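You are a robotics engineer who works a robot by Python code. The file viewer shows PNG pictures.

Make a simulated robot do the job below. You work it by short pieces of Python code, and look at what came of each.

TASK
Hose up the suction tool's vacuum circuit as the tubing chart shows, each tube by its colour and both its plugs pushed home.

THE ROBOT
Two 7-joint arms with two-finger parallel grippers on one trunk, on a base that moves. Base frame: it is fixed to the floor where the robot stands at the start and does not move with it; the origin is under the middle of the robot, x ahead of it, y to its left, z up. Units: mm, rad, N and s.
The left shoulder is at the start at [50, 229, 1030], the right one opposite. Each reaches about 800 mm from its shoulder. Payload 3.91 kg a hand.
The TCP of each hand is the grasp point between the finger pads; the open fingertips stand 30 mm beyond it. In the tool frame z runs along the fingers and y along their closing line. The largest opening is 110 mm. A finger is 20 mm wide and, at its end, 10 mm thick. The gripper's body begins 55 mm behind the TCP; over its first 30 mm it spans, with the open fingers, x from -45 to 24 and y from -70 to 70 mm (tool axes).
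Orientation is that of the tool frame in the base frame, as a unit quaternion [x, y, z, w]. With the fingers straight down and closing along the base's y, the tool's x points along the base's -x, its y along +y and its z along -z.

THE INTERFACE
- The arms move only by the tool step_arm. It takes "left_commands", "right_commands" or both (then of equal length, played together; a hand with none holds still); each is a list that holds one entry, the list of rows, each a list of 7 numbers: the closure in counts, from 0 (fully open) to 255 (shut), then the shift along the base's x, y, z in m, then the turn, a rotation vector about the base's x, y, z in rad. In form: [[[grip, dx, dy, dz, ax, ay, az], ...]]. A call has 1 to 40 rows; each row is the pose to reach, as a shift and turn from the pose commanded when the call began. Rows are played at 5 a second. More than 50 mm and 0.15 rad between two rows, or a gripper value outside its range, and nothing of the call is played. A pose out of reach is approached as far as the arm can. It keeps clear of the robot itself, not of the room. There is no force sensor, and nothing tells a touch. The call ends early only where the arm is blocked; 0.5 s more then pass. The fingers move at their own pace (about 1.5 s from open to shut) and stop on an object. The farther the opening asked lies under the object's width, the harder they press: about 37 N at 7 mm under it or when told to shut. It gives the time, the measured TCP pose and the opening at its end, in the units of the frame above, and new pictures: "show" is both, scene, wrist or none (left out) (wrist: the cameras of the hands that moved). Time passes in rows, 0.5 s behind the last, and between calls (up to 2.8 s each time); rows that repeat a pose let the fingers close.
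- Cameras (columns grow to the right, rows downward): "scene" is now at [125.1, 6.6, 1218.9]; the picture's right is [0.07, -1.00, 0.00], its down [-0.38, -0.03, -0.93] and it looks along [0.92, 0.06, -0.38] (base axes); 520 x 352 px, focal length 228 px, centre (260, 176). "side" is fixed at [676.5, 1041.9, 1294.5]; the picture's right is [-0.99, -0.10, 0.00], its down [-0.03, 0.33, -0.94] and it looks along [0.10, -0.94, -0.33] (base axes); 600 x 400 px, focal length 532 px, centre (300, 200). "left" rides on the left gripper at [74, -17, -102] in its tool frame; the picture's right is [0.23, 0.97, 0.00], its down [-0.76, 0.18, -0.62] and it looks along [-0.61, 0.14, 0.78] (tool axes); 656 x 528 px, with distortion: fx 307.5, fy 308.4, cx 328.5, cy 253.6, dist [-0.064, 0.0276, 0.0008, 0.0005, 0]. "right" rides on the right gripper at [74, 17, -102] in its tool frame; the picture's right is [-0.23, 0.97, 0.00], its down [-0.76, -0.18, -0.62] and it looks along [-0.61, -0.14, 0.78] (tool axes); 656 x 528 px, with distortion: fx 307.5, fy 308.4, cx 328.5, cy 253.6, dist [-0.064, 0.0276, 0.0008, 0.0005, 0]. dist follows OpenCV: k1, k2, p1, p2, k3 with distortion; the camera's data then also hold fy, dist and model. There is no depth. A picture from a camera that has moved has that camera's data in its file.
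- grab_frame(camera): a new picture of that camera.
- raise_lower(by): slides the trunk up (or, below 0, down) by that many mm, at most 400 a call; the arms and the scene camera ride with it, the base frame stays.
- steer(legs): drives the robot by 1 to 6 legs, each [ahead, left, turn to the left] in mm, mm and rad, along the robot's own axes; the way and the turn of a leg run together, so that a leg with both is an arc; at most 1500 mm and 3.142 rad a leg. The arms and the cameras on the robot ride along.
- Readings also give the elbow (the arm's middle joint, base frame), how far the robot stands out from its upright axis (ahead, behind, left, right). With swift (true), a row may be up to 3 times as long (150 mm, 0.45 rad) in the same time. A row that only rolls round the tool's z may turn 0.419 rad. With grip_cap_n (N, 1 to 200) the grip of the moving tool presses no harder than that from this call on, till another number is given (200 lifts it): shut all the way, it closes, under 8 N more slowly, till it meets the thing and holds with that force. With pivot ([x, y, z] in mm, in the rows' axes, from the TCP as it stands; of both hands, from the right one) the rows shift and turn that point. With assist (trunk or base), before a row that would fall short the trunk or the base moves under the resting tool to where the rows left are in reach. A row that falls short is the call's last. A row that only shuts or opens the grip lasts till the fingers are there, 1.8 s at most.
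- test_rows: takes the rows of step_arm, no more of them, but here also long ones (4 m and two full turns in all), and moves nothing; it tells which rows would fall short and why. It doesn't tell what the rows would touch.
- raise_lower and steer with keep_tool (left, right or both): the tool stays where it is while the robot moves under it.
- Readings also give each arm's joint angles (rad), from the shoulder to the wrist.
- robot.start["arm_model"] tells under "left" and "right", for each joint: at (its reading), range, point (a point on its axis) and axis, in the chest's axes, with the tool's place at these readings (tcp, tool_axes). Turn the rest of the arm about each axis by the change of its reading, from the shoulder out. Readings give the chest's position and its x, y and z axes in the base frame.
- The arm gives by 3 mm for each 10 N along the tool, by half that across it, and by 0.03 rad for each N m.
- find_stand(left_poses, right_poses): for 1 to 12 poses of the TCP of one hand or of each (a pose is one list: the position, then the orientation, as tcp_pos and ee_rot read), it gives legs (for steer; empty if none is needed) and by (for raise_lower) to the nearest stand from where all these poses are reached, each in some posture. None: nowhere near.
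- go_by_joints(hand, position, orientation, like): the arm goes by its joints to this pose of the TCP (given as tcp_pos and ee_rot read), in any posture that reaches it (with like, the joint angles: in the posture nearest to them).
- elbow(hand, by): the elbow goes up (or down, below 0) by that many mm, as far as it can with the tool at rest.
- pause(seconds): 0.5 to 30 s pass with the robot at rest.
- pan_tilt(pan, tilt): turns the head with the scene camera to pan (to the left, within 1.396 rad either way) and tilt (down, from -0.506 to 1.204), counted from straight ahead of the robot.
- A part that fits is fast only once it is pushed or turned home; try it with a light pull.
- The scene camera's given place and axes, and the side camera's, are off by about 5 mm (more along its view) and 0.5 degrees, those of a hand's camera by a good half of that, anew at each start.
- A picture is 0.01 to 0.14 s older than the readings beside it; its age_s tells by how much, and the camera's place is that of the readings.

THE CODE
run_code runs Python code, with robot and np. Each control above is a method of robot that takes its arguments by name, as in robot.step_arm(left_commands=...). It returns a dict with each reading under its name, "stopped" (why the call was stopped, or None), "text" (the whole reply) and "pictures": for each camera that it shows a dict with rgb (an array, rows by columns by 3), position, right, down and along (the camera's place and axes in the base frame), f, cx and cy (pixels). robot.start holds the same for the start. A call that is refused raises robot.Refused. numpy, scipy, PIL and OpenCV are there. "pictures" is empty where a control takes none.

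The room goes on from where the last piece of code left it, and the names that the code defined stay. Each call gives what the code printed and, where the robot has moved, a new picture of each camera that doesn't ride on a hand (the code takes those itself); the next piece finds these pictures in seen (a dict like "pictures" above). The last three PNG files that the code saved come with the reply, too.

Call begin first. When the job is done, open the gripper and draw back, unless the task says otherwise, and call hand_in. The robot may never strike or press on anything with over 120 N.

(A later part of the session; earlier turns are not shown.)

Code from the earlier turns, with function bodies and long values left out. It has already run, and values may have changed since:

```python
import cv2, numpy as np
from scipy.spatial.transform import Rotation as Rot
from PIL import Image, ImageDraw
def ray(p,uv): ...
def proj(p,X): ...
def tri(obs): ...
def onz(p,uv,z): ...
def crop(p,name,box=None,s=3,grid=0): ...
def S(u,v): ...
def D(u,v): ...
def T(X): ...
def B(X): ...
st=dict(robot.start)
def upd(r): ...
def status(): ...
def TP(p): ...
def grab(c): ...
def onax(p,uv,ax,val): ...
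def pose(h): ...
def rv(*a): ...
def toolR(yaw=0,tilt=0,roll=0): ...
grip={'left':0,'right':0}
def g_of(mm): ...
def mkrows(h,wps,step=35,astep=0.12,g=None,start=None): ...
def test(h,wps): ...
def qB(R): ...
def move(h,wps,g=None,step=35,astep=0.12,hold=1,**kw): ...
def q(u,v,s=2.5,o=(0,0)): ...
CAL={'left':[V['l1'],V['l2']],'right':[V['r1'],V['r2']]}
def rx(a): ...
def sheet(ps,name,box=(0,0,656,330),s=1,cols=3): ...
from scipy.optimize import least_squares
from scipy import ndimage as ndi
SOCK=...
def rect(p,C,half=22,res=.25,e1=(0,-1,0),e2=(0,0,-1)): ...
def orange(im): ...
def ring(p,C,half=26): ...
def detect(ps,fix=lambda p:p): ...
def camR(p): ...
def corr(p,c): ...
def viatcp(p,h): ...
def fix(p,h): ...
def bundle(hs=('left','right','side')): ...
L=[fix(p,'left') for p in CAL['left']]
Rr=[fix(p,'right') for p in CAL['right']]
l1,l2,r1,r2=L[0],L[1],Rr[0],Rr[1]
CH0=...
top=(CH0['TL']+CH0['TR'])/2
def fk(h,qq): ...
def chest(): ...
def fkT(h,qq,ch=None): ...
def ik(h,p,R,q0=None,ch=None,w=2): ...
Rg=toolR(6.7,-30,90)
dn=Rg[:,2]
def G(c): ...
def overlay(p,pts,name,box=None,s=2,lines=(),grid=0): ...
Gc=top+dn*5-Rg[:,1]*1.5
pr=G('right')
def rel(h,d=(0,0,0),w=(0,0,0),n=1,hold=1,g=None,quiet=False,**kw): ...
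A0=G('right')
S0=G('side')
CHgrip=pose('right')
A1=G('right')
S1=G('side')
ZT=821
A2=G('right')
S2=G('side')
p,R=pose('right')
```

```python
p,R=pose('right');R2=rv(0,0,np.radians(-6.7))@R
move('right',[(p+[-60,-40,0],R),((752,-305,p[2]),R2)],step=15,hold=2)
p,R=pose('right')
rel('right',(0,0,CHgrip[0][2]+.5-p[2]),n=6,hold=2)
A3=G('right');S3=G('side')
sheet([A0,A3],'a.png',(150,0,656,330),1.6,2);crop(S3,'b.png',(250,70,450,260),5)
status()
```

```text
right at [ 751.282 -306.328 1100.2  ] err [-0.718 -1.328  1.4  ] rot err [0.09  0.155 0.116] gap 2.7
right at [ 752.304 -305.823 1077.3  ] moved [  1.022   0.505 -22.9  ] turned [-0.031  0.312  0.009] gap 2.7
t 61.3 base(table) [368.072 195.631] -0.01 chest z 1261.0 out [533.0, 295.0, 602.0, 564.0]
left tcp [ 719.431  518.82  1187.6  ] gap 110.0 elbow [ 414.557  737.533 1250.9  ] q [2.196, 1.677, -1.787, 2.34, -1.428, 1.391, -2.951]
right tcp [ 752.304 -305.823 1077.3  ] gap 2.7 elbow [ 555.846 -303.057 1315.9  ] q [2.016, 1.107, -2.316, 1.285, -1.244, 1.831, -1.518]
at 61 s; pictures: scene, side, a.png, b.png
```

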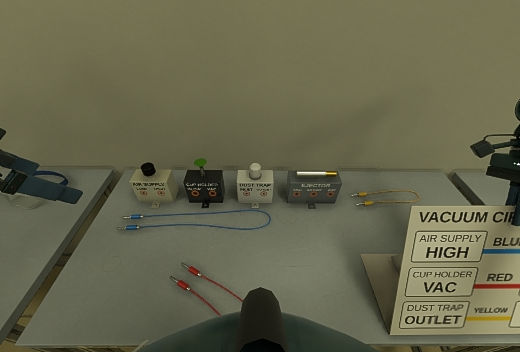

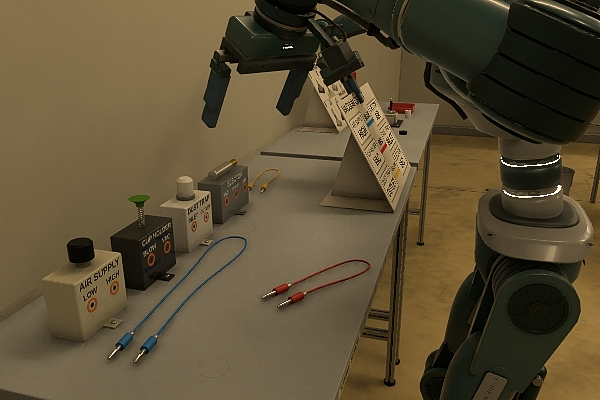

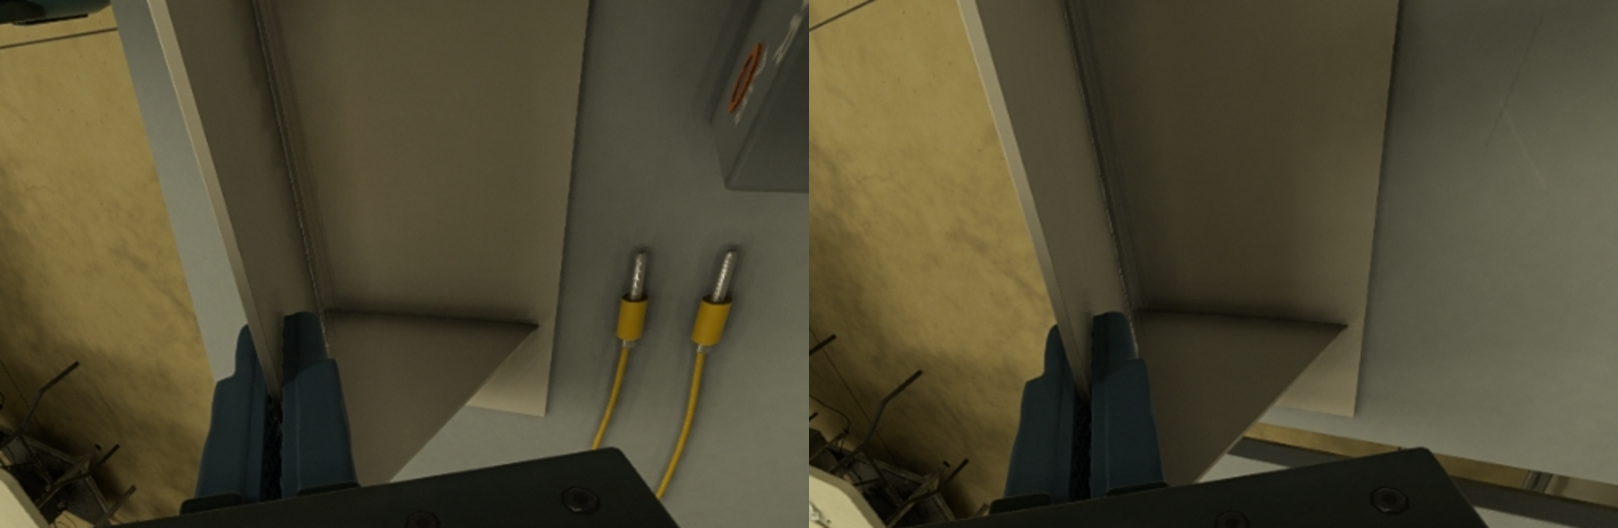

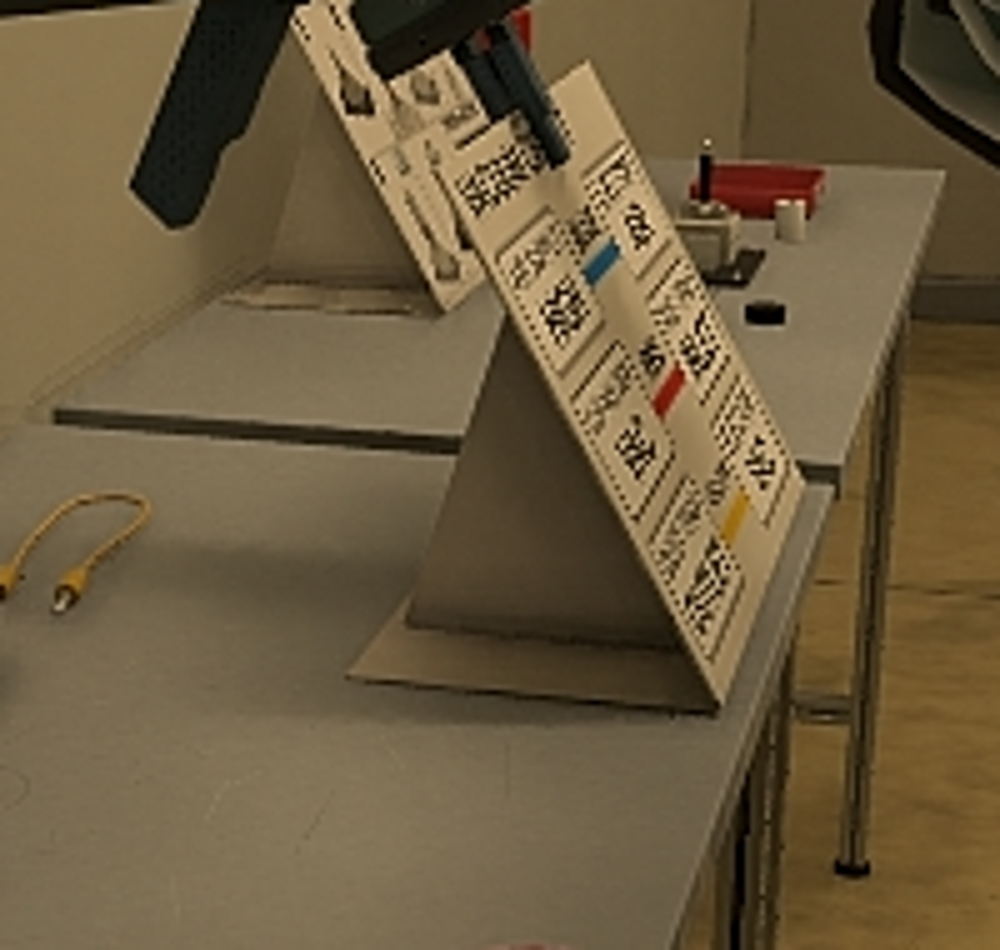

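```python
CHpark=pose('right')
rel('right',g=g_of(36),hold=1)
p,R=pose('right')
move('right',(p-R[:,2]*75,R),step=20)
def intool(h):
    p=dict(CAL[h][0]);p['tp']=np.zeros(3);p['tR']=np.eye(3);return fix(p,h)
CT={h:intool(h) for h in('left','right')}
print(CT['left']['position'],CT['right']['position'])
for uv in[(290,830),(1700,1045),(70,1085),(1880,1290),(0,1200),(1968,1450)]:
    print(uv,onax(CT['left'],D(*uv),0,22))
for uv,y in[((643,492),-55),((643,603),-55),((1340,648),55),((1296,727),55)]:
    print('tip',onax(CT['left'],D(*uv),1,y),onax(CT['left'],D(*uv),2,30))
for uv,y in[((660,665),-55),((703,748),-55),((1312,527),55),((1314,630),55)]:
    print('tip R',onax(CT['right'],D(*uv),1,y),onax(CT['right'],D(*uv),2,30))
status()
```

```text
right at [ 751.914 -305.39  1076.5  ] moved [-0.39   0.433 -0.8  ] turned [-0.133 -0.684 -0.117] gap 36.0
right at [ 787.544 -306.29  1143.   ] err [-1.282 -0.59   1.213] rot err [-0.022  0.019 -0.085] gap 36.0
[ 71.871 -18.707 -99.154] [  78.693   20.449 -106.205]
(290, 830) [ 22.    -53.899 -55.884]
(1700, 1045) [ 22.     54.826 -55.62 ]
(70, 1085) [ 22.    -53.976 -74.477]
(1880, 1290) [ 22.     55.455 -74.571]
(0, 1200) [ 22.    -52.776 -79.972]
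(1968, 1450) [ 22.     52.953 -83.196]
tip [  9.314 -55.     28.86 ] [  8.756 -55.323  30.   ]
tip [ -9.822 -55.     29.537] [-10.116 -55.13   30.   ]
tip [ 9.236 55.    26.893] [ 7.692 56.817 30.   ]
tip [-7.191 55.    27.107] [-9.002 56.689 30.   ]
tip R [  8.261 -55.     29.836] [  8.176 -55.091  30.   ]
tip R [-10.329 -55.     29.666] [-10.548 -55.185  30.   ]
tip R [11.516 55.    24.127] [ 8.489 56.557 30.   ]
tip R [-6.882 55.    24.292] [-10.625  56.511  30.   ]
t 63.7 base(table) [368.072 195.631] -0.01 chest z 1260.9 out [566.0, 295.0, 602.0, 552.0]
left tcp [ 719.587  518.545 1187.6  ] gap 110.0 elbow [ 414.557  737.533 1250.9  ] q [2.196, 1.677, -1.787, 2.34, -1.426, 1.391, -2.951]
right tcp [ 787.544 -306.29  1143.   ] gap 36.0 elbow [ 581.51  -280.531 1335.5  ] q [2.047, 0.979, -2.253, 1.075, -1.216, 1.972, -1.599]
at 64 s; pictures: scene, side
```

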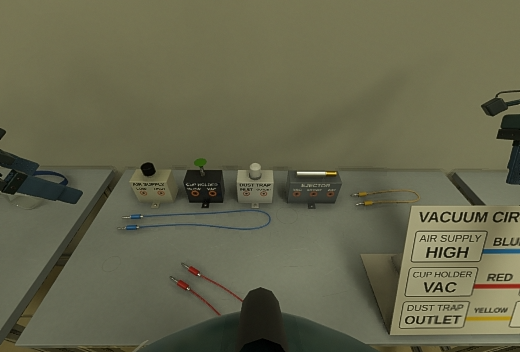

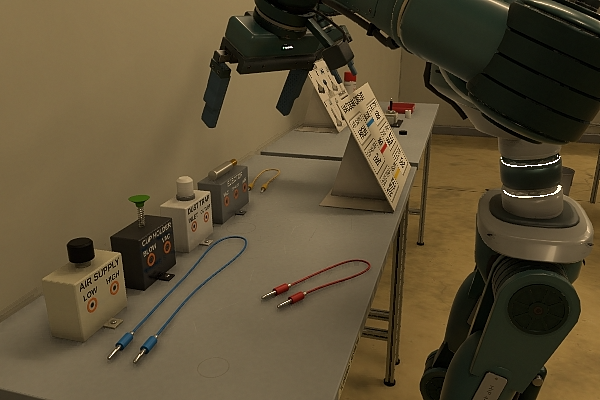

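```python
move('right',[((760,-200,1230),toolR(0,0,60)),((680,100,1250),toolR(0,10))],g=0)
upd(robot.steer(legs=[[0,0,0.01],[42,-95,0]]))
upd(robot.raise_lower(by=-70))
status()
test('left',[((850,520,1050),toolR(30,25)),((900,560,950),toolR(90,25)),((914,566,850),toolR(90,25)),((880,450,960),toolR(45,25)),((850,200,960),toolR(0,25)),((920,-40,891),toolR(0,25)),((955,-40,891),toolR(0,25))])
```

```text
right at [ 680.148  102.006 1248.3  ] err [ 0.148  2.006 -1.7  ] rot err [-0.421  0.394 -0.406] gap 109.9
t 71.2 base(table) [406.164 104.739] 0.008 chest z 1189.8 out [402.0, 295.0, 602.0, 452.0]
left tcp [ 759.529  424.957 1118.6  ] gap 110.0 elbow [ 452.885  638.639 1178.   ] q [2.208, 1.674, -1.792, 2.339, -1.422, 1.396, -2.948]
right tcp [ 722.448    9.387 1178.3  ] gap 109.9 elbow [ 641.881 -283.435 1380.6  ] q [2.388, 0.607, -1.747, 2.168, -1.019, 1.461, -1.663]
every row is in reach
at 71 s; pictures: scene, side
```

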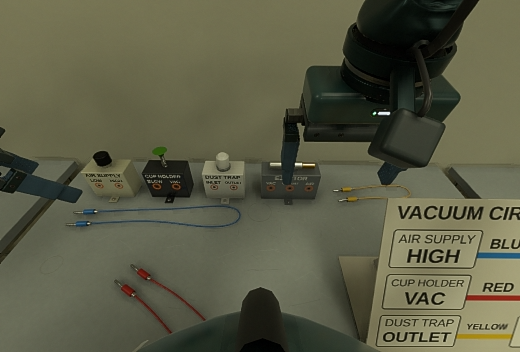

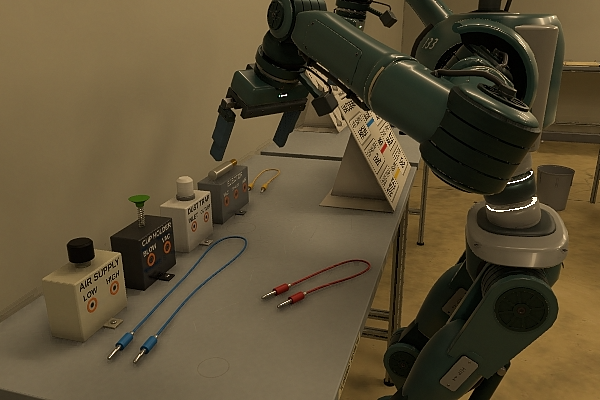

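```python
def ringfix(p,verbose=True,rot=.0012,tr=1.0):
    ob=detect([p])
    if len(ob)<1: 
        print('no rings');return p,np.zeros(3)
    X=np.array([SOCK[o[1]] for o in ob]);uv=np.squeeze([o[2] for o in ob])
    s=least_squares(lambda c:np.r_[np.ravel(proj(corr(p,c),X)-uv)/.15,c[:3]/tr,c[3:]/rot],np.zeros(6),x_scale='jac')
    d=camR(p)@s.x[:3]
    if verbose: print('rings',[o[1] for o in ob],'cam shift',d,'rot',np.degrees(camR(p)@s.x[3:]),'rms',round(float(np.sqrt(np.mean(s.fun[:-6]**2))*.15),2),'| apparent',np.mean([o[5]-SOCK[o[1]] for o in ob],0))
    return corr(p,s.x),d
move('left',((860,520,1000),toolR(20,25)),hold=2);b1=G('left');b1f,_=ringfix(b1,tr=3,rot=.003)
move('left',((880,540,930),toolR(55,25)),hold=2);b2=G('left');b2f,_=ringfix(b2,tr=3,rot=.003)
move('left',((895,570,920),toolR(90,15)),hold=2);b3=G('left');b3f,_=ringfix(b3,tr=3,rot=.003)
sheet([b1,b2,b3],'a.png',s=1.3,cols=2)
status()
```

```text
left at [858.536 522.297 998.9  ] err [-1.464  2.297 -1.1  ] rot err [0.079 0.104 0.103] gap 110.0
rings ['LOW', 'HIGH', 'BLOW', 'cVAC'] cam shift [-0.068  0.465  0.681] rot [-0.172 -0.008 -0.163] rms 0.11 | apparent [ 0.     0.818 -0.679]
left at [879.952 538.391 931.1  ] err [-0.048 -1.609  1.1  ] rot err [-0.085 -0.104  0.039] gap 110.0
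rings ['HIGH'] cam shift [ 0.202 -0.688 -0.135] rot [-0.005 -0.    -0.006] rms 0.0 | apparent [ 0.     0.811 -0.034]
left at [894.545 570.679 919.3  ] err [-0.455  0.679 -0.7  ] rot err [-0.072  0.087 -0.25 ] gap 110.0
rings ['LOW'] cam shift [ 1.482 -0.886  0.143] rot [-0.006 -0.011 -0.011] rms 0.0 | apparent [ 0.     2.975 -3.169]
t 76.6 base(table) [406.164 104.739] 0.008 chest z 1192.0 out [557.0, 295.0, 557.0, 452.0]
left tcp [894.545 570.679 919.3  ] gap 110.0 elbow [ 620.513  595.614 1199.1  ] q [1.674, 1.077, -2.007, 1.443, -1.728, 1.328, -1.168]
right tcp [ 722.506    9.093 1177.1  ] gap 109.9 elbow [ 644.59 -286.88 1383.7 ] q [2.384, 0.607, -1.751, 2.173, -1.025, 1.457, -1.662]
at 77 s; pictures: scene, side, a.png
```

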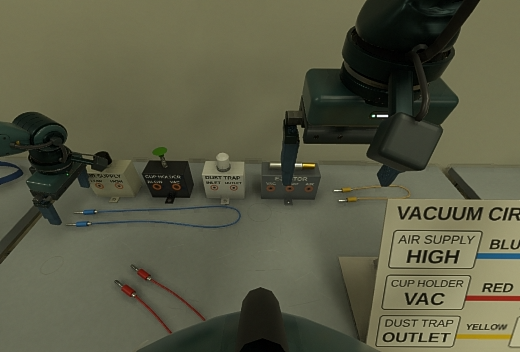

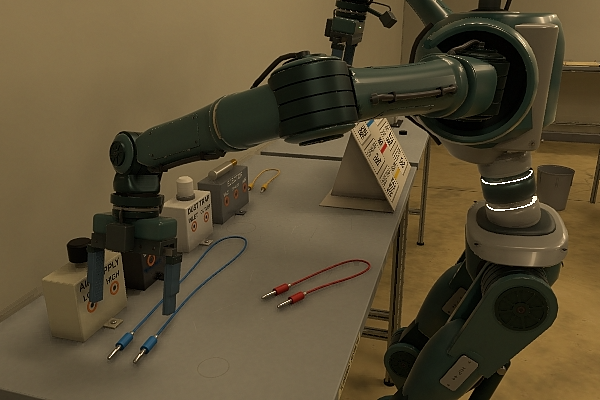

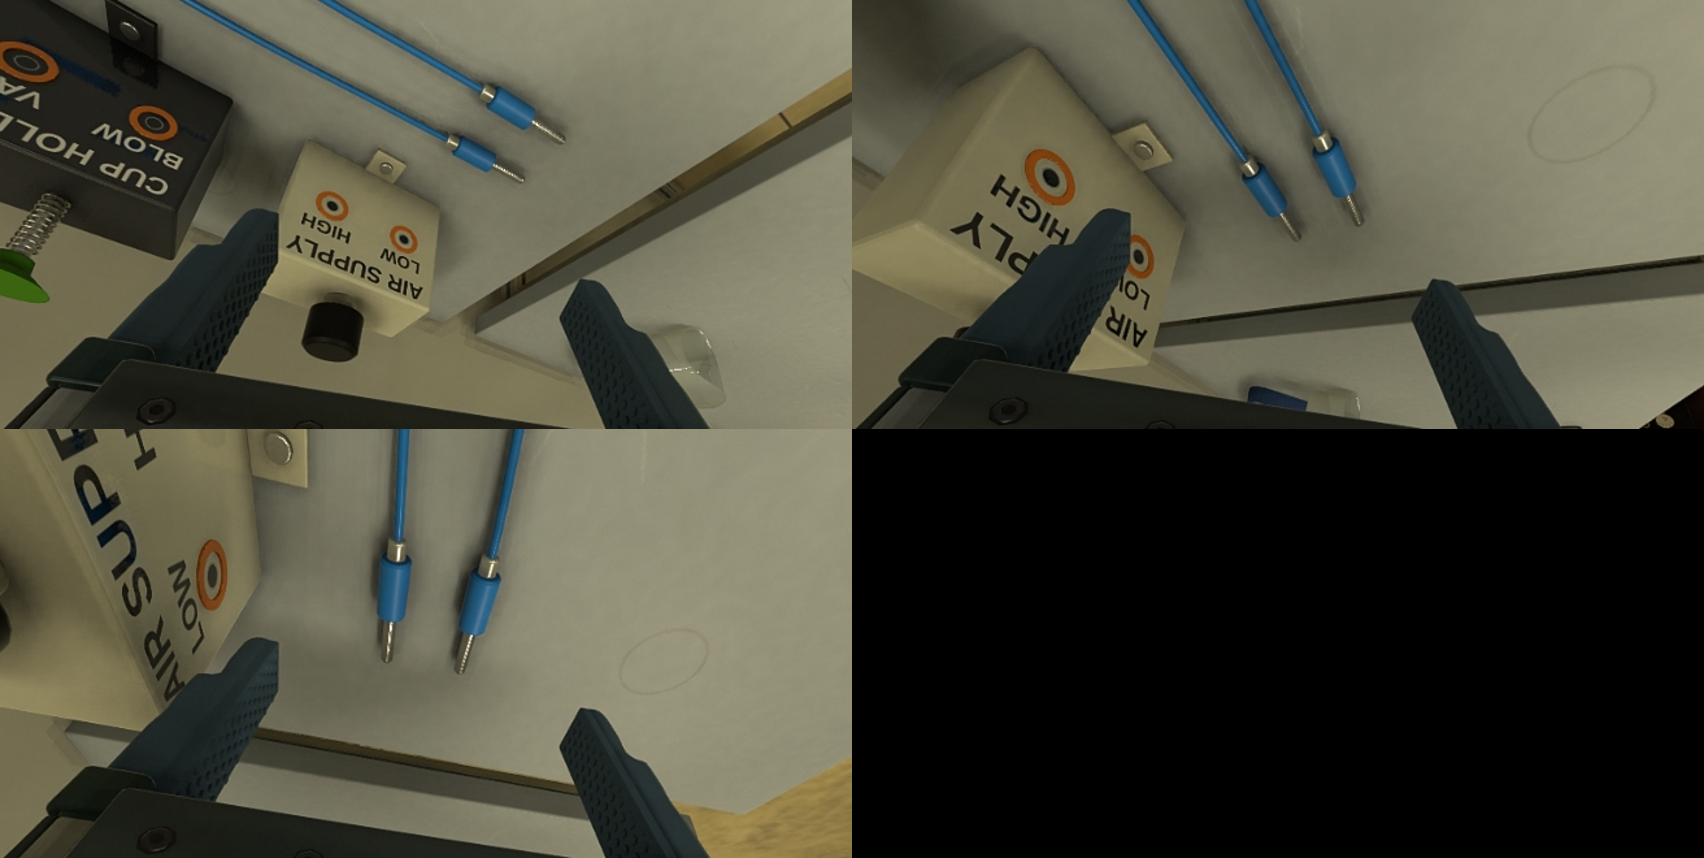

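```python
from scipy.spatial import ConvexHull
PL=dict(rb=7.5,Lb=30.,rp=3.2,Lp=28.)
def basis(a):
    e1=np.cross(a,[0.01,0.02,1.]);e1/=np.linalg.norm(e1);return e1,np.cross(a,e1)
def circ(F,a,s,r,n=48):
    e1,e2=basis(a);t=np.linspace(0,2*np.pi,n,endpoint=False)
    return F+a*s+r*(np.outer(np.cos(t),e1)+np.outer(np.sin(t),e2))
def adir(yaw,pit): return np.array([np.cos(yaw)*np.cos(pit),np.sin(yaw)*np.cos(pit),np.sin(pit)])
def chroma(rgb,col):
    f=rgb.astype(np.float32);R,G_,Bl=f[...,0],f[...,1],f[...,2];S_=R+G_+Bl+15
    if col=='blue': return (Bl-R)/S_*3
    if col=='red': return (R-G_)/S_*3
    return (R-Bl)/S_*3
def hull_pts(F,a,rb,Lb,ch=.8):
    return np.vstack([circ(F,a,-ch,rb),circ(F,a,-Lb+ch,rb),circ(F,a,0,rb-ch),circ(F,a,-Lb,rb-ch)])
def sdist(uvh,P):
    H=ConvexHull(uvh);return (P@H.equations[:,:2].T+H.equations[:,2]).max(1)
def edgepts(p,F,a,col,w=3,mask=None):
    uv=proj(p,hull_pts(F,a,PL['rb'],PL['Lb']));H=ConvexHull(uv);Pv=uv[H.vertices];Pv=np.vstack([Pv,Pv[:1]])
    L_=np.r_[0,np.cumsum(np.linalg.norm(np.diff(Pv,axis=0),axis=1))];t=np.arange(0,L_[-1],1.)
    C=np.c_[np.interp(t,L_,Pv[:,0]),np.interp(t,L_,Pv[:,1])];tg=np.roll(C,-1,0)-np.roll(C,1,0);tg/=np.linalg.norm(tg,axis=1)[:,None]
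    N=np.c_[tg[:,1],-tg[:,0]];N*=np.sign(((C-C.mean(0))*N).sum(1))[:,None]
    f=p['rgb'].astype(np.float32);ks=np.arange(-w-2,w+2.01,.25);out=[]
    for c,n in zip(C,N):
        xy=c+ks[:,None]*n;v=np.stack([ndi.map_coordinates(f[...,k],[xy[:,1],xy[:,0]],order=1,mode='nearest') for k in range(3)],1)
        ch=chroma(v,col);i=np.argmax(-(ch[8:]-ch[:-8]))+4
        if i<8 or i>len(ks)-9: continue
        vi,vo=v[i-8],v[i+8]
        if chroma(vi,col)-chroma(vo,col)<.35: continue
        if col=='blue' and chroma(vo,col)>.2: continue
        al=(v[i-8:i+9]-vo)@(vi-vo)/((vi-vo)@(vi-vo));k=ks[i-8]+np.clip(al,0,1)[:-1].sum()*.25-.125
        out.append(c+k*n)
    return np.array(out)
def fitplug(ps,F,a,col,dims=False,zfix=None,its=(6,3,2),verbose=True,prior=None):
    x=np.r_[F,np.arctan2(a[1],a[0]),np.arcsin(a[2]),PL['rb'],PL['Lb']];x0=x.copy()
    for w in its:
        E=[edgepts(p,x[:3],adir(*x[3:5]),col,w) for p in ps]
        def res(y):
            o=[sdist(proj(p,hull_pts(y[:3],adir(*y[3:5]),y[5],y[6])),e) for p,e in zip(ps,E) if len(e)]
            o.append((y[5:]-x0[5:])*(.05 if dims else 50));o.append((y[:3]-x0[:3])*.02);o.append((y[3:5]-x0[3:5])*1)
            if zfix is not None: o.append([(y[2]-np.sin(y[4])*15-zfix)*3]*10+[(y[4]+.02)*20]*5)
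            if prior: o.append(prior(y))
            return np.concatenate(o)
        s=least_squares(res,x,loss='soft_l1',f_scale=.3,x_scale=[1,1,1,.03,.03,1,1],diff_step=None);x=s.x
        if dims: PL['rb'],PL['Lb']=x[5:]
    if verbose: print('F',x[:3],'yaw,pitch',np.degrees(x[3:5]),'dims',x[5:],'n',[len(e) for e in E],'mad',round(float(np.median(abs(s.fun))),2))
    return x[:3],adir(*x[3:5])
def unwrap(p,F,a,s0=-45,s1=40,hw=14,res=.1,draw=True):
    d=p['position']-F;d-=a*(d@a);d/=np.linalg.norm(d);e=np.cross(a,d)
    ss=np.arange(s0,s1,res);tt=np.arange(-hw,hw,res);Sg,Tg=np.meshgrid(ss,tt)
    uv=proj(p,(F+Sg[...,None]*a+Tg[...,None]*e).reshape(-1,3)).reshape(*Sg.shape,2).astype(np.float32)
    im=cv2.remap(p['rgb'],uv[...,0],uv[...,1],cv2.INTER_CUBIC);im=Image.fromarray(np.clip(im.astype(float)*1.5,0,255).astype(np.uint8))
    if draw:
        dr=ImageDraw.Draw(im)
        def pp(X):
            r=X-p['position'];t=((F-p['position'])@d)/(r@d);Y=p['position']+r*t[:,None]-F
            return np.c_[(Y@a-s0)/res,(Y@e+hw)/res]
        for X in(hull_pts(F,a,PL['rb'],PL['Lb']),np.vstack([circ(F,a,0,PL['rp']),circ(F,a,PL['Lp']-3,PL['rp']),circ(F,a,PL['Lp'],PL['rp']-1.5)])):
            u=pp(X);u=u[ConvexHull(u).vertices];dr.line([tuple(z) for z in np.vstack([u,u[:1]])],fill=(0,255,0))
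    return im,e
def showplug(ps,F,a,name,cols=2,**kw):
    o=[unwrap(p,F,a,**kw) for p in ps];w,h=o[0][0].size
    out=Image.new('RGB',(w*cols,h*((len(o)+cols-1)//cols)))
    for i,(im,e) in enumerate(o): out.paste(im,(w*(i%cols),h*(i//cols)))
    out.save(name);return [e for _,e in o]
ps=[b1f,b2,b3,L[3],Rr[4],Rr[6]]
FA,aA=fitplug(ps,np.array([915,593,828.]),adir(np.radians(92),0),'blue',dims=True,its=(6,3,2,2))
showplug(ps,FA,aA,'a.png')
FB,aB=fitplug(ps[:5],np.array([877,592,828.]),adir(np.radians(93),0),'blue',dims=True)
showplug(ps[:5],FB,aB,'b.png');
```

```text
F [914.65  589.164 829.268] yaw,pitch [93.798 -0.32 ] dims [ 6.609 28.128] n [83, 98, 120, 99, 59, 82] mad 0.23
F [875.304 586.498 829.225] yaw,pitch [93.798 -0.58 ] dims [ 6.595 25.36 ] n [92, 93, 106, 111, 66] mad 0.2
at 77 s; pictures: a.png, b.png
```

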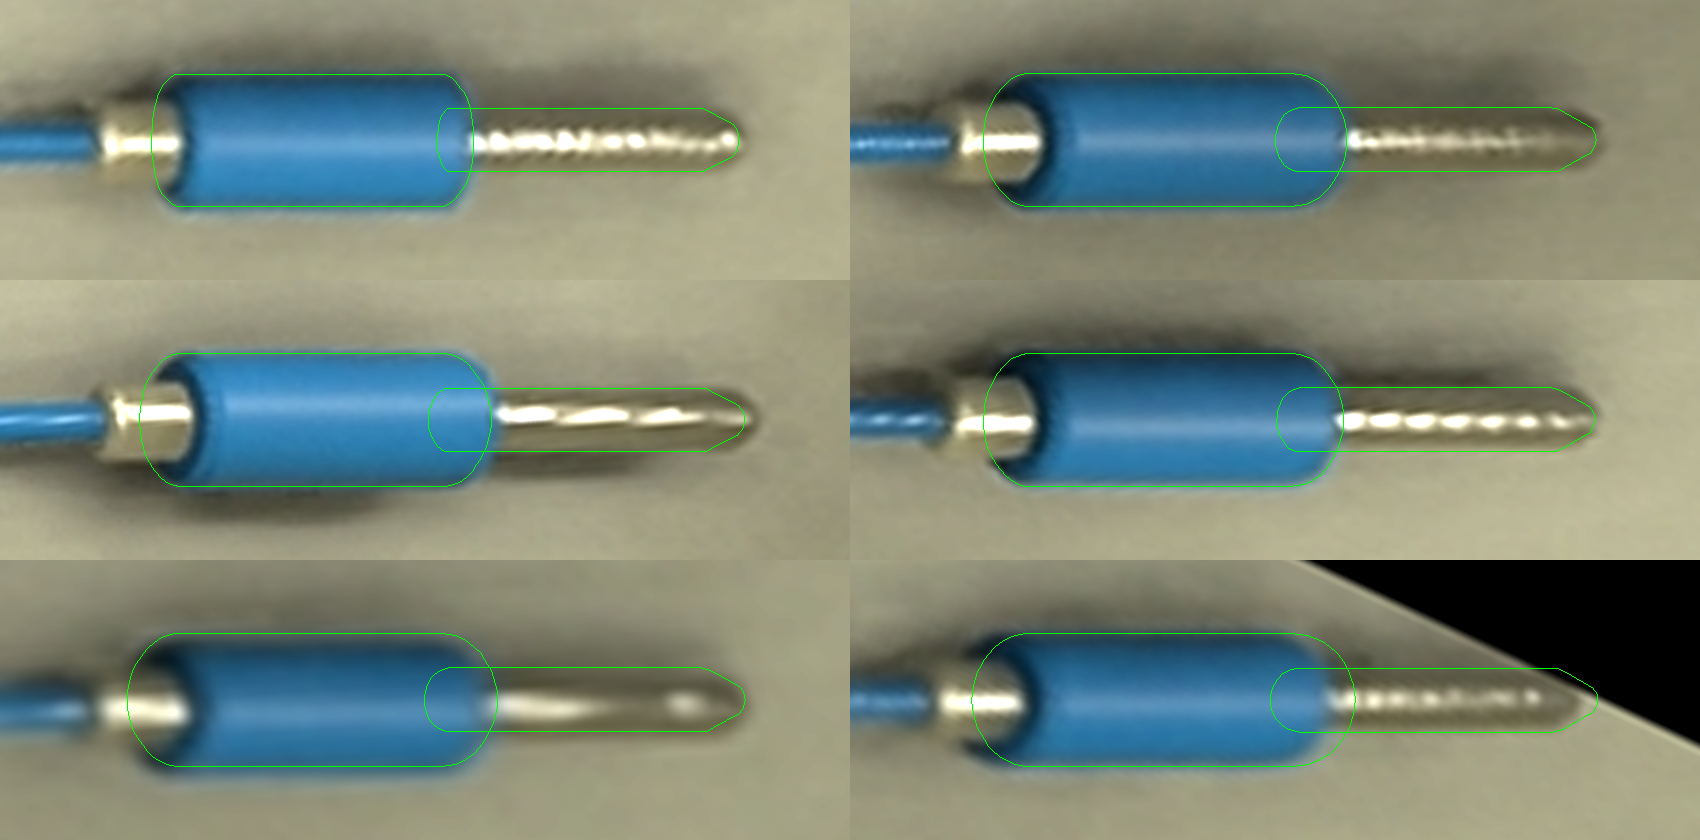

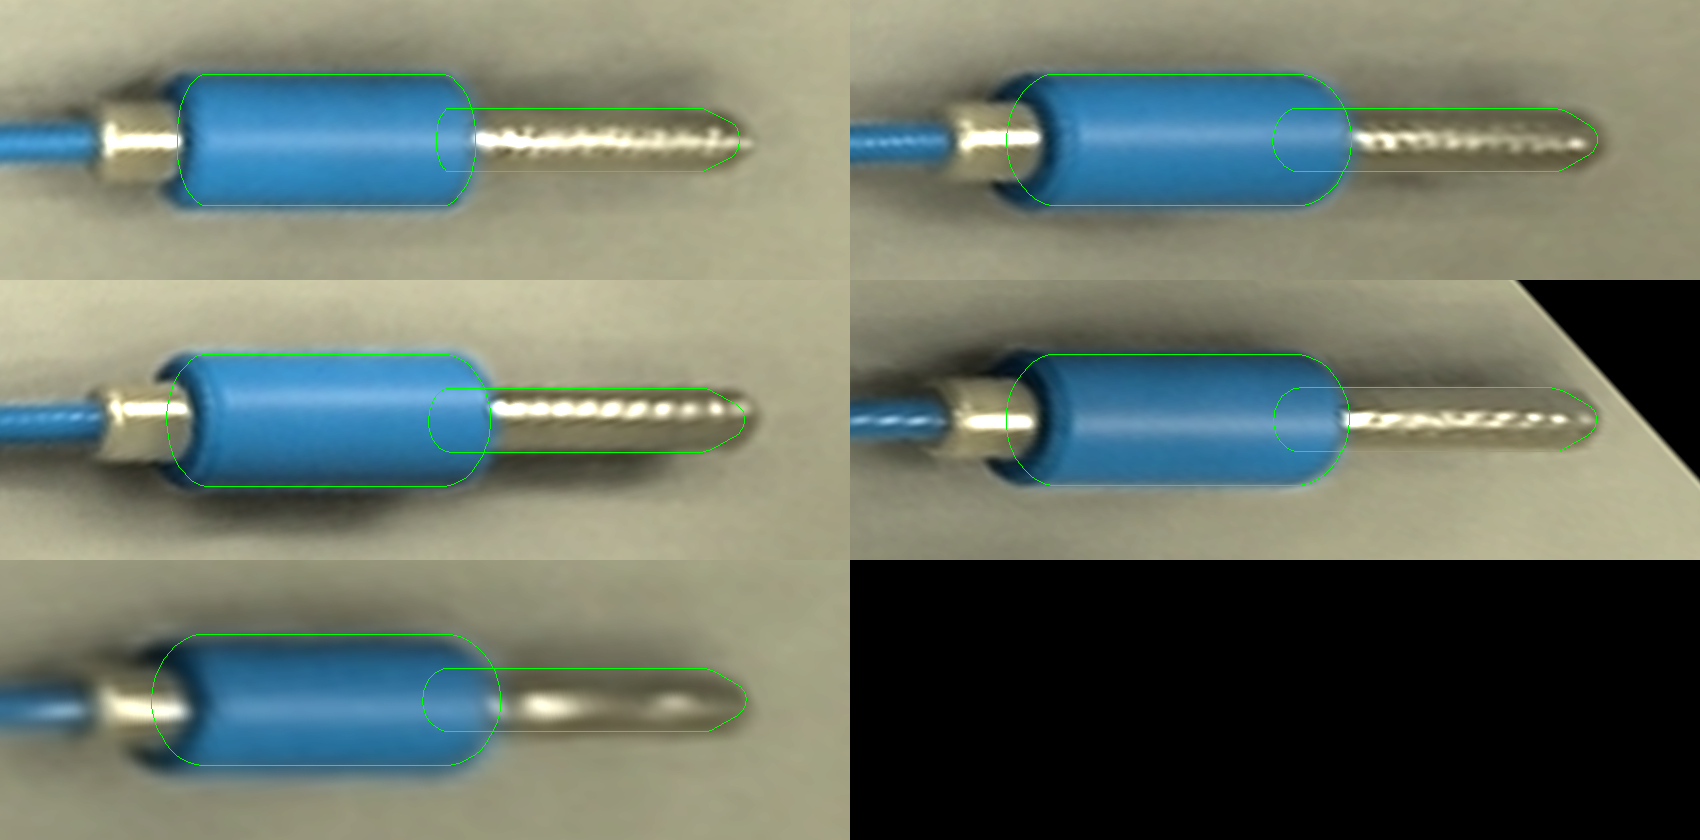

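```python
PL.update(rb=6.65,Lb=28.,Lp=29.5);ZT=822.4;ZP=829.2
def grasp_pose(F,a,tilt=22,back=17,clear=1.0,flip=False):
    yaw=np.degrees(np.arctan2(a[1],a[0]));R=toolR(yaw,tilt,180 if flip else 0);t=np.radians(tilt)
    C=F-a*back;sx=-1 if flip else 1
    P=C-R@np.array([2.3*sx,0,27.]);P[2]=ZT+clear+30*np.cos(t)+10*abs(np.sin(t))
    return P,R
def goto(h,P,R,tol=.6,rtol=.3,n=2,**kw):
    for i in range(n):
        p,Rn=pose(h);d=P-p;w=np.degrees(Rot.from_matrix(R@Rn.T).as_rotvec())
        if np.linalg.norm(d)<tol and np.linalg.norm(w)<rtol: break
        rel(h,d,w,n=max(1,int(np.linalg.norm(d)/10+.99),int(np.linalg.norm(w)/6+.99)),hold=2,quiet=True,**kw)
    p,Rn=pose(h);print(h,'at',p,'err',p-P,np.degrees(Rot.from_matrix(Rn@R.T).as_rotvec()),'gap',st[h+'_finger_gap'])
Pg,Rg=grasp_pose(FA,aA);print(Pg)
rel('left',g=g_of(30),hold=0)
move('left',(Pg+[0,0,30],Rg),step=15,hold=2)
goto('left',Pg+[0,0,16],Rg)
b4=G('left');F4,a4=fitplug([b4],FA,aA,'blue',zfix=ZP)
showplug([b4],FA,aA,'b.png',cols=1)
crop(b4,'a.png',(0,0,656,330),2)
crop(G('side'),'c.png',(20,200,220,400),5);
```

```text
[916.305 564.237 854.962]
left at [894.389 570.955 919.7  ] moved [-0.156  0.275  0.4  ] turned [0. 0. 0.] gap 30.0
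left at [915.815 565.045 884.7  ] err [-0.49   0.808 -0.262] rot err [ 0.073 -0.078  0.026] gap 30.0
left at [915.844 562.809 869.6  ] err [-0.461 -1.428 -1.362] [-0.102 -0.085 -0.05 ] gap 30.0
F [914.956 586.882 828.868] yaw,pitch [94.456 -1.23 ] dims [ 6.577 28.   ] n [126] mad 0.18
at 81 s; pictures: scene, side, b.png, a.png, c.png
```

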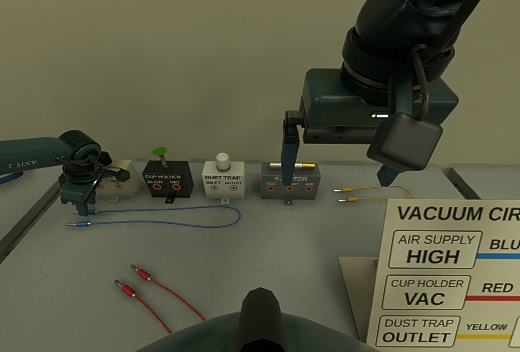

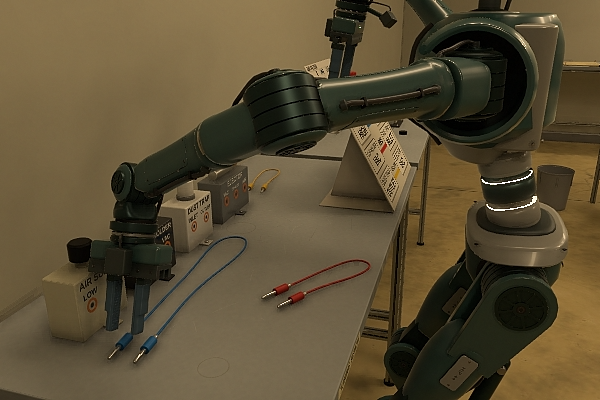

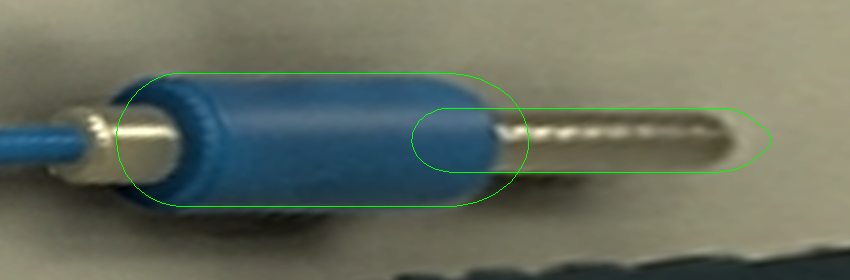

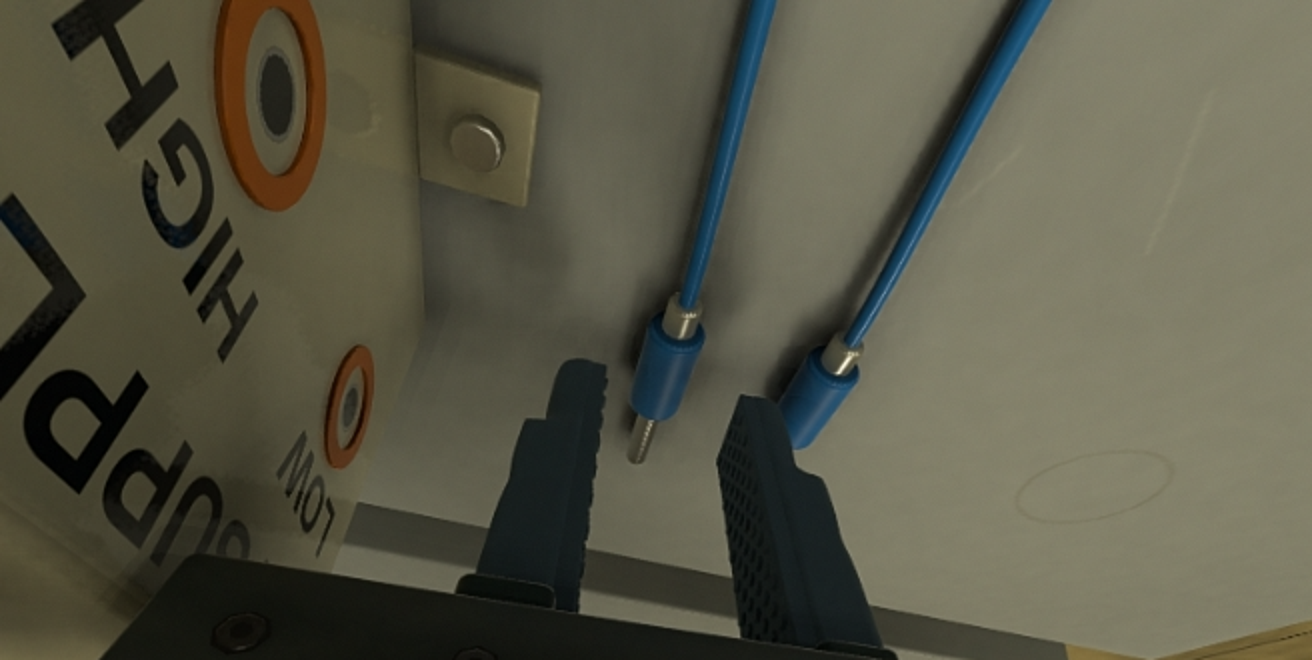

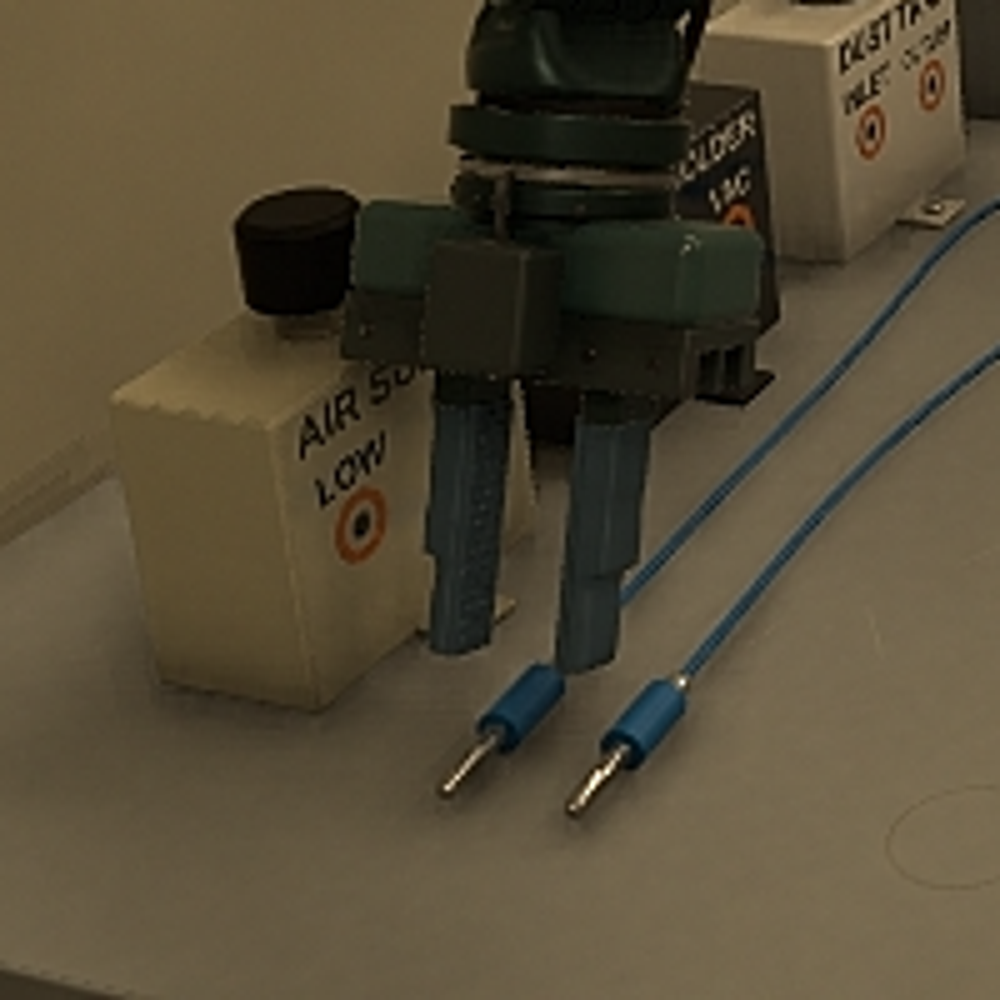

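```python
EST={'left':(Pg+[0,0,16],Rg.copy()),'right':pose('right')}
def blend(h,P,R,k=.25):
    p,Rn=pose(h);w=Rot.from_matrix(Rn@R.T).as_rotvec()
    if k>0 and(np.linalg.norm(p-P)>5 or np.linalg.norm(w)>.03): EST[h]=(p,Rn);print('  (estimate reset)',p-P,np.degrees(w))
    else: EST[h]=(P+k*(p-P),rv(*(k*w))@R)
def go(h,wps,g=None,step=35,astep=.12,hold=2,k=.25,**kw):
    if isinstance(wps,tuple): wps=[wps]
    if g is not None: grip[h]=g
    wps=[(np.array(p,float),R) for p,R in wps];R=EST[h][1]
    for i,(p,Ri) in enumerate(wps):
        R=R if Ri is None else Ri;wps[i]=(p,R)
    rows=mkrows(h,wps,step,astep,start=EST[h]);rows+=[rows[-1]]*hold
    assert len(rows)<=40,len(rows)
    r=upd(robot.step_arm(**{h+'_commands':[rows]},**kw))
    P,R=wps[-1];p,Rn=pose(h)
    print(h,'goal',P,'err',p-P,np.degrees(Rot.from_matrix(Rn@R.T).as_rotvec()),'gap',st[h+'_finger_gap'])
    blend(h,P,R,k);return r
def nudge(h,d=(0,0,0),**kw): return go(h,(EST[h][0]+np.array(d,float),EST[h][1]),**kw)
def GE(h):
    p=grab(h);p['tp'],p['tR']=EST[h];return fix(p,h)
go('left',(Pg,Rg),step=6)
b5=GE('left');F5,a5=fitplug([b5],FA,aA,'blue',zfix=ZP)
showplug([b5],FA,aA,'b.png',cols=1)
crop(G('side'),'c.png',(70,280,180,390),8);crop(b5,'a.png',(200,100,460,330),4)
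```

```text
left goal [916.305 564.237 854.962] err [ 0.853 -1.376  1.738] [ 0.069 -0.047 -0.132] gap 30.0
F [914.425 588.347 828.898] yaw,pitch [94.801 -1.113] dims [ 6.518 28.   ] n [123] mad 0.21
at 82 s; pictures: scene, side, b.png, c.png, a.png
```

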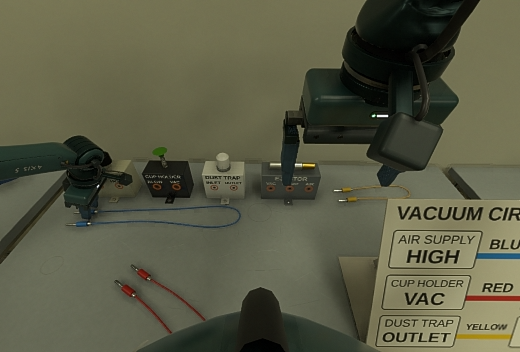

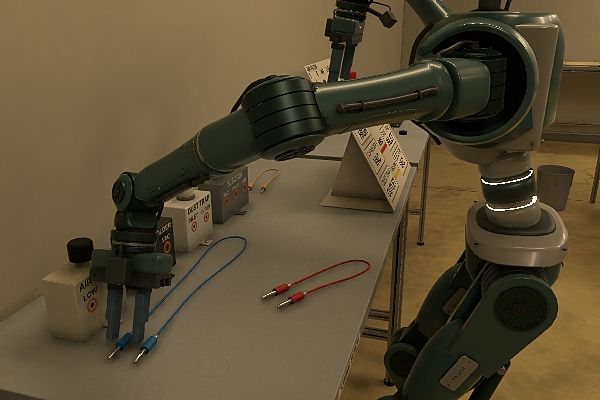

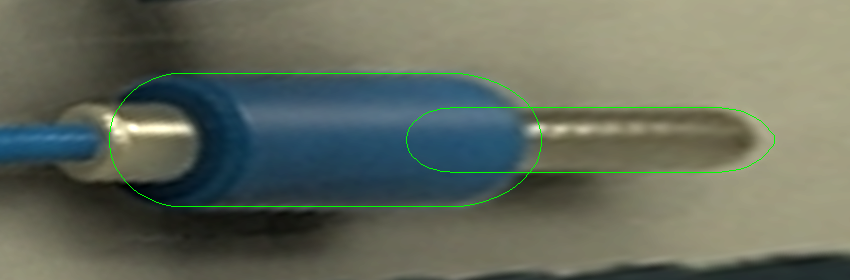

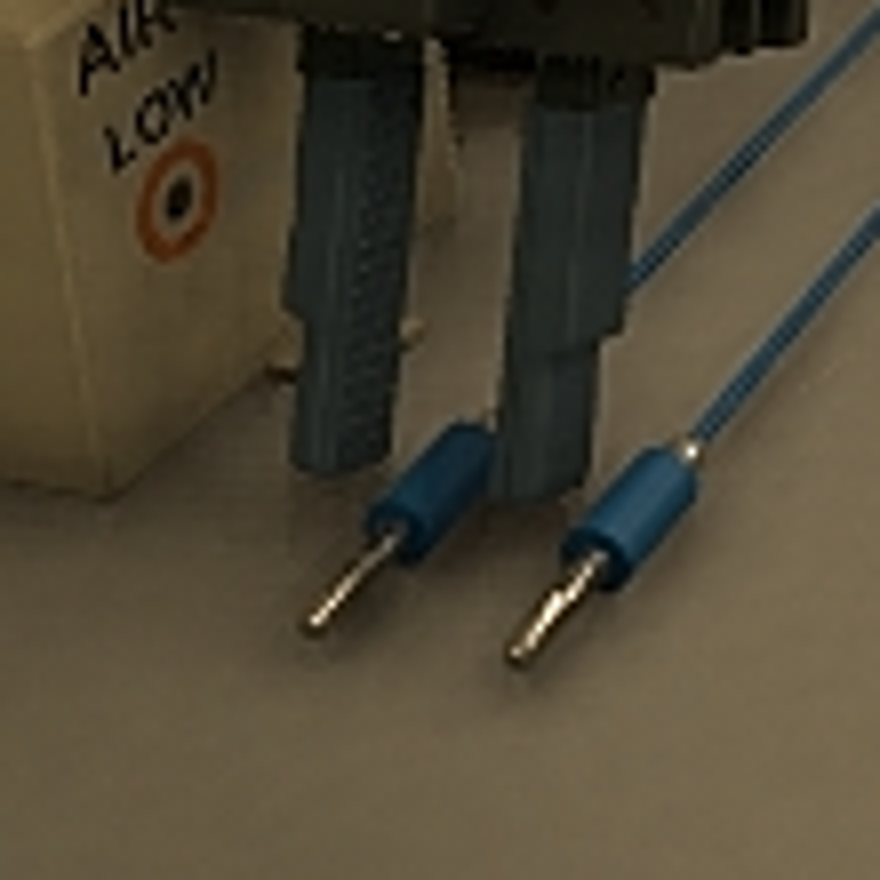

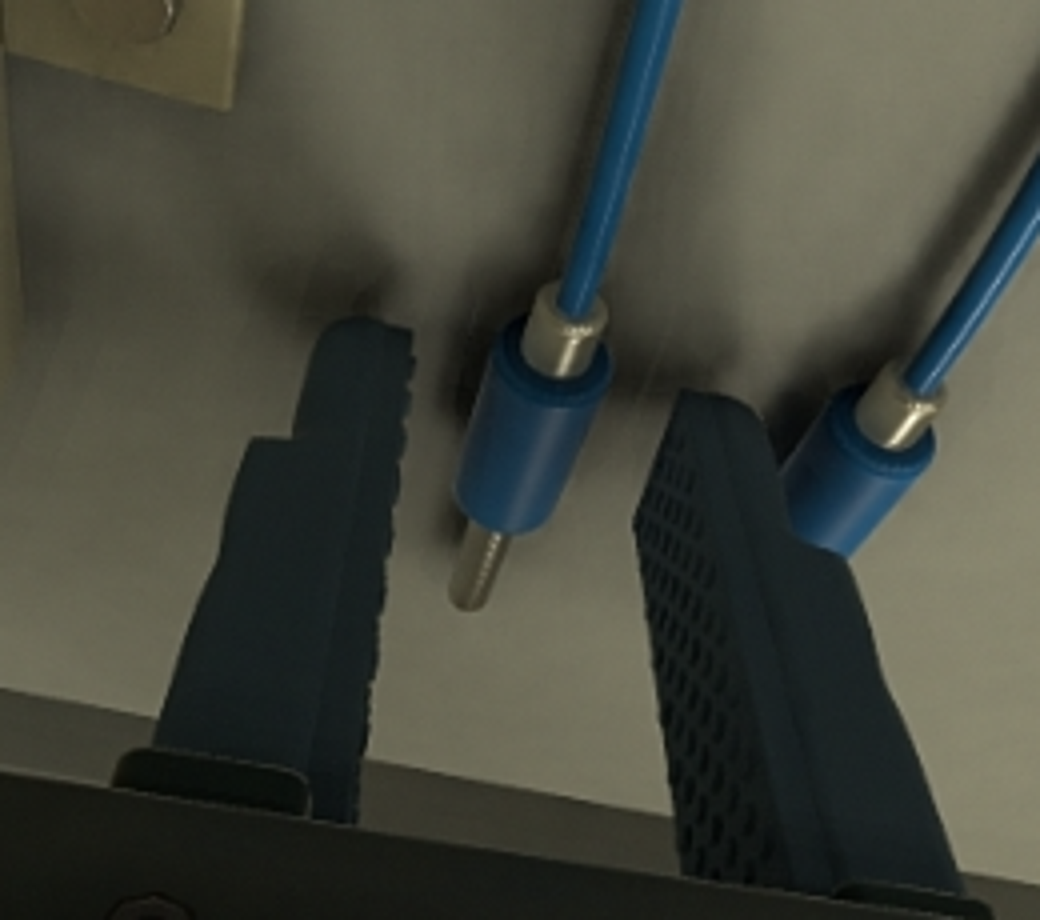

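```python
def hull_pts(F,a,rb,Lb,ch=1.3):
    return np.vstack([circ(F,a,-ch,rb),circ(F,a,-Lb+ch,rb),circ(F,a,0,rb-ch),circ(F,a,-Lb,rb-ch)])
nudge('left',(0,0.5,-1.2))
Pc,Rc=EST['left']
nudge('left',g=255,hold=3)
b6=GE('left')
nudge('left',(-10,0,25),step=8)
b7=GE('left')
INH={'left':(Rc.T@(FA-Pc),Rc.T@aA)};print(INH)
def plugw(h):
    P,R=EST[h];return P+R@INH[h][0],R@INH[h][1]
showplug([b7],*plugw('left'),'b.png',cols=1)
sheet([b6,b7],'a.png',(200,100,460,330),3,2)
crop(G('side'),'c.png',(70,260,200,390),7);
```

```text
left goal [916.518 564.393 854.196] err [ 1.035 -0.946  1.604] [-0.017 -0.125 -0.116] gap 30.0
left goal [916.777 564.157 854.597] err [ 0.776 -0.709  1.103] [-0.013 -0.093 -0.087] gap 12.6
left goal [906.971 563.979 879.873] err [ 1.229 -0.113 -1.473] [-0.01  -0.07  -0.065] gap 12.6
{'left': (array([-13.771,   0.512,  32.887]), array([-0.925,  0.001,  0.38 ]))}
at 85 s; pictures: scene, side, b.png, a.png, c.png
```

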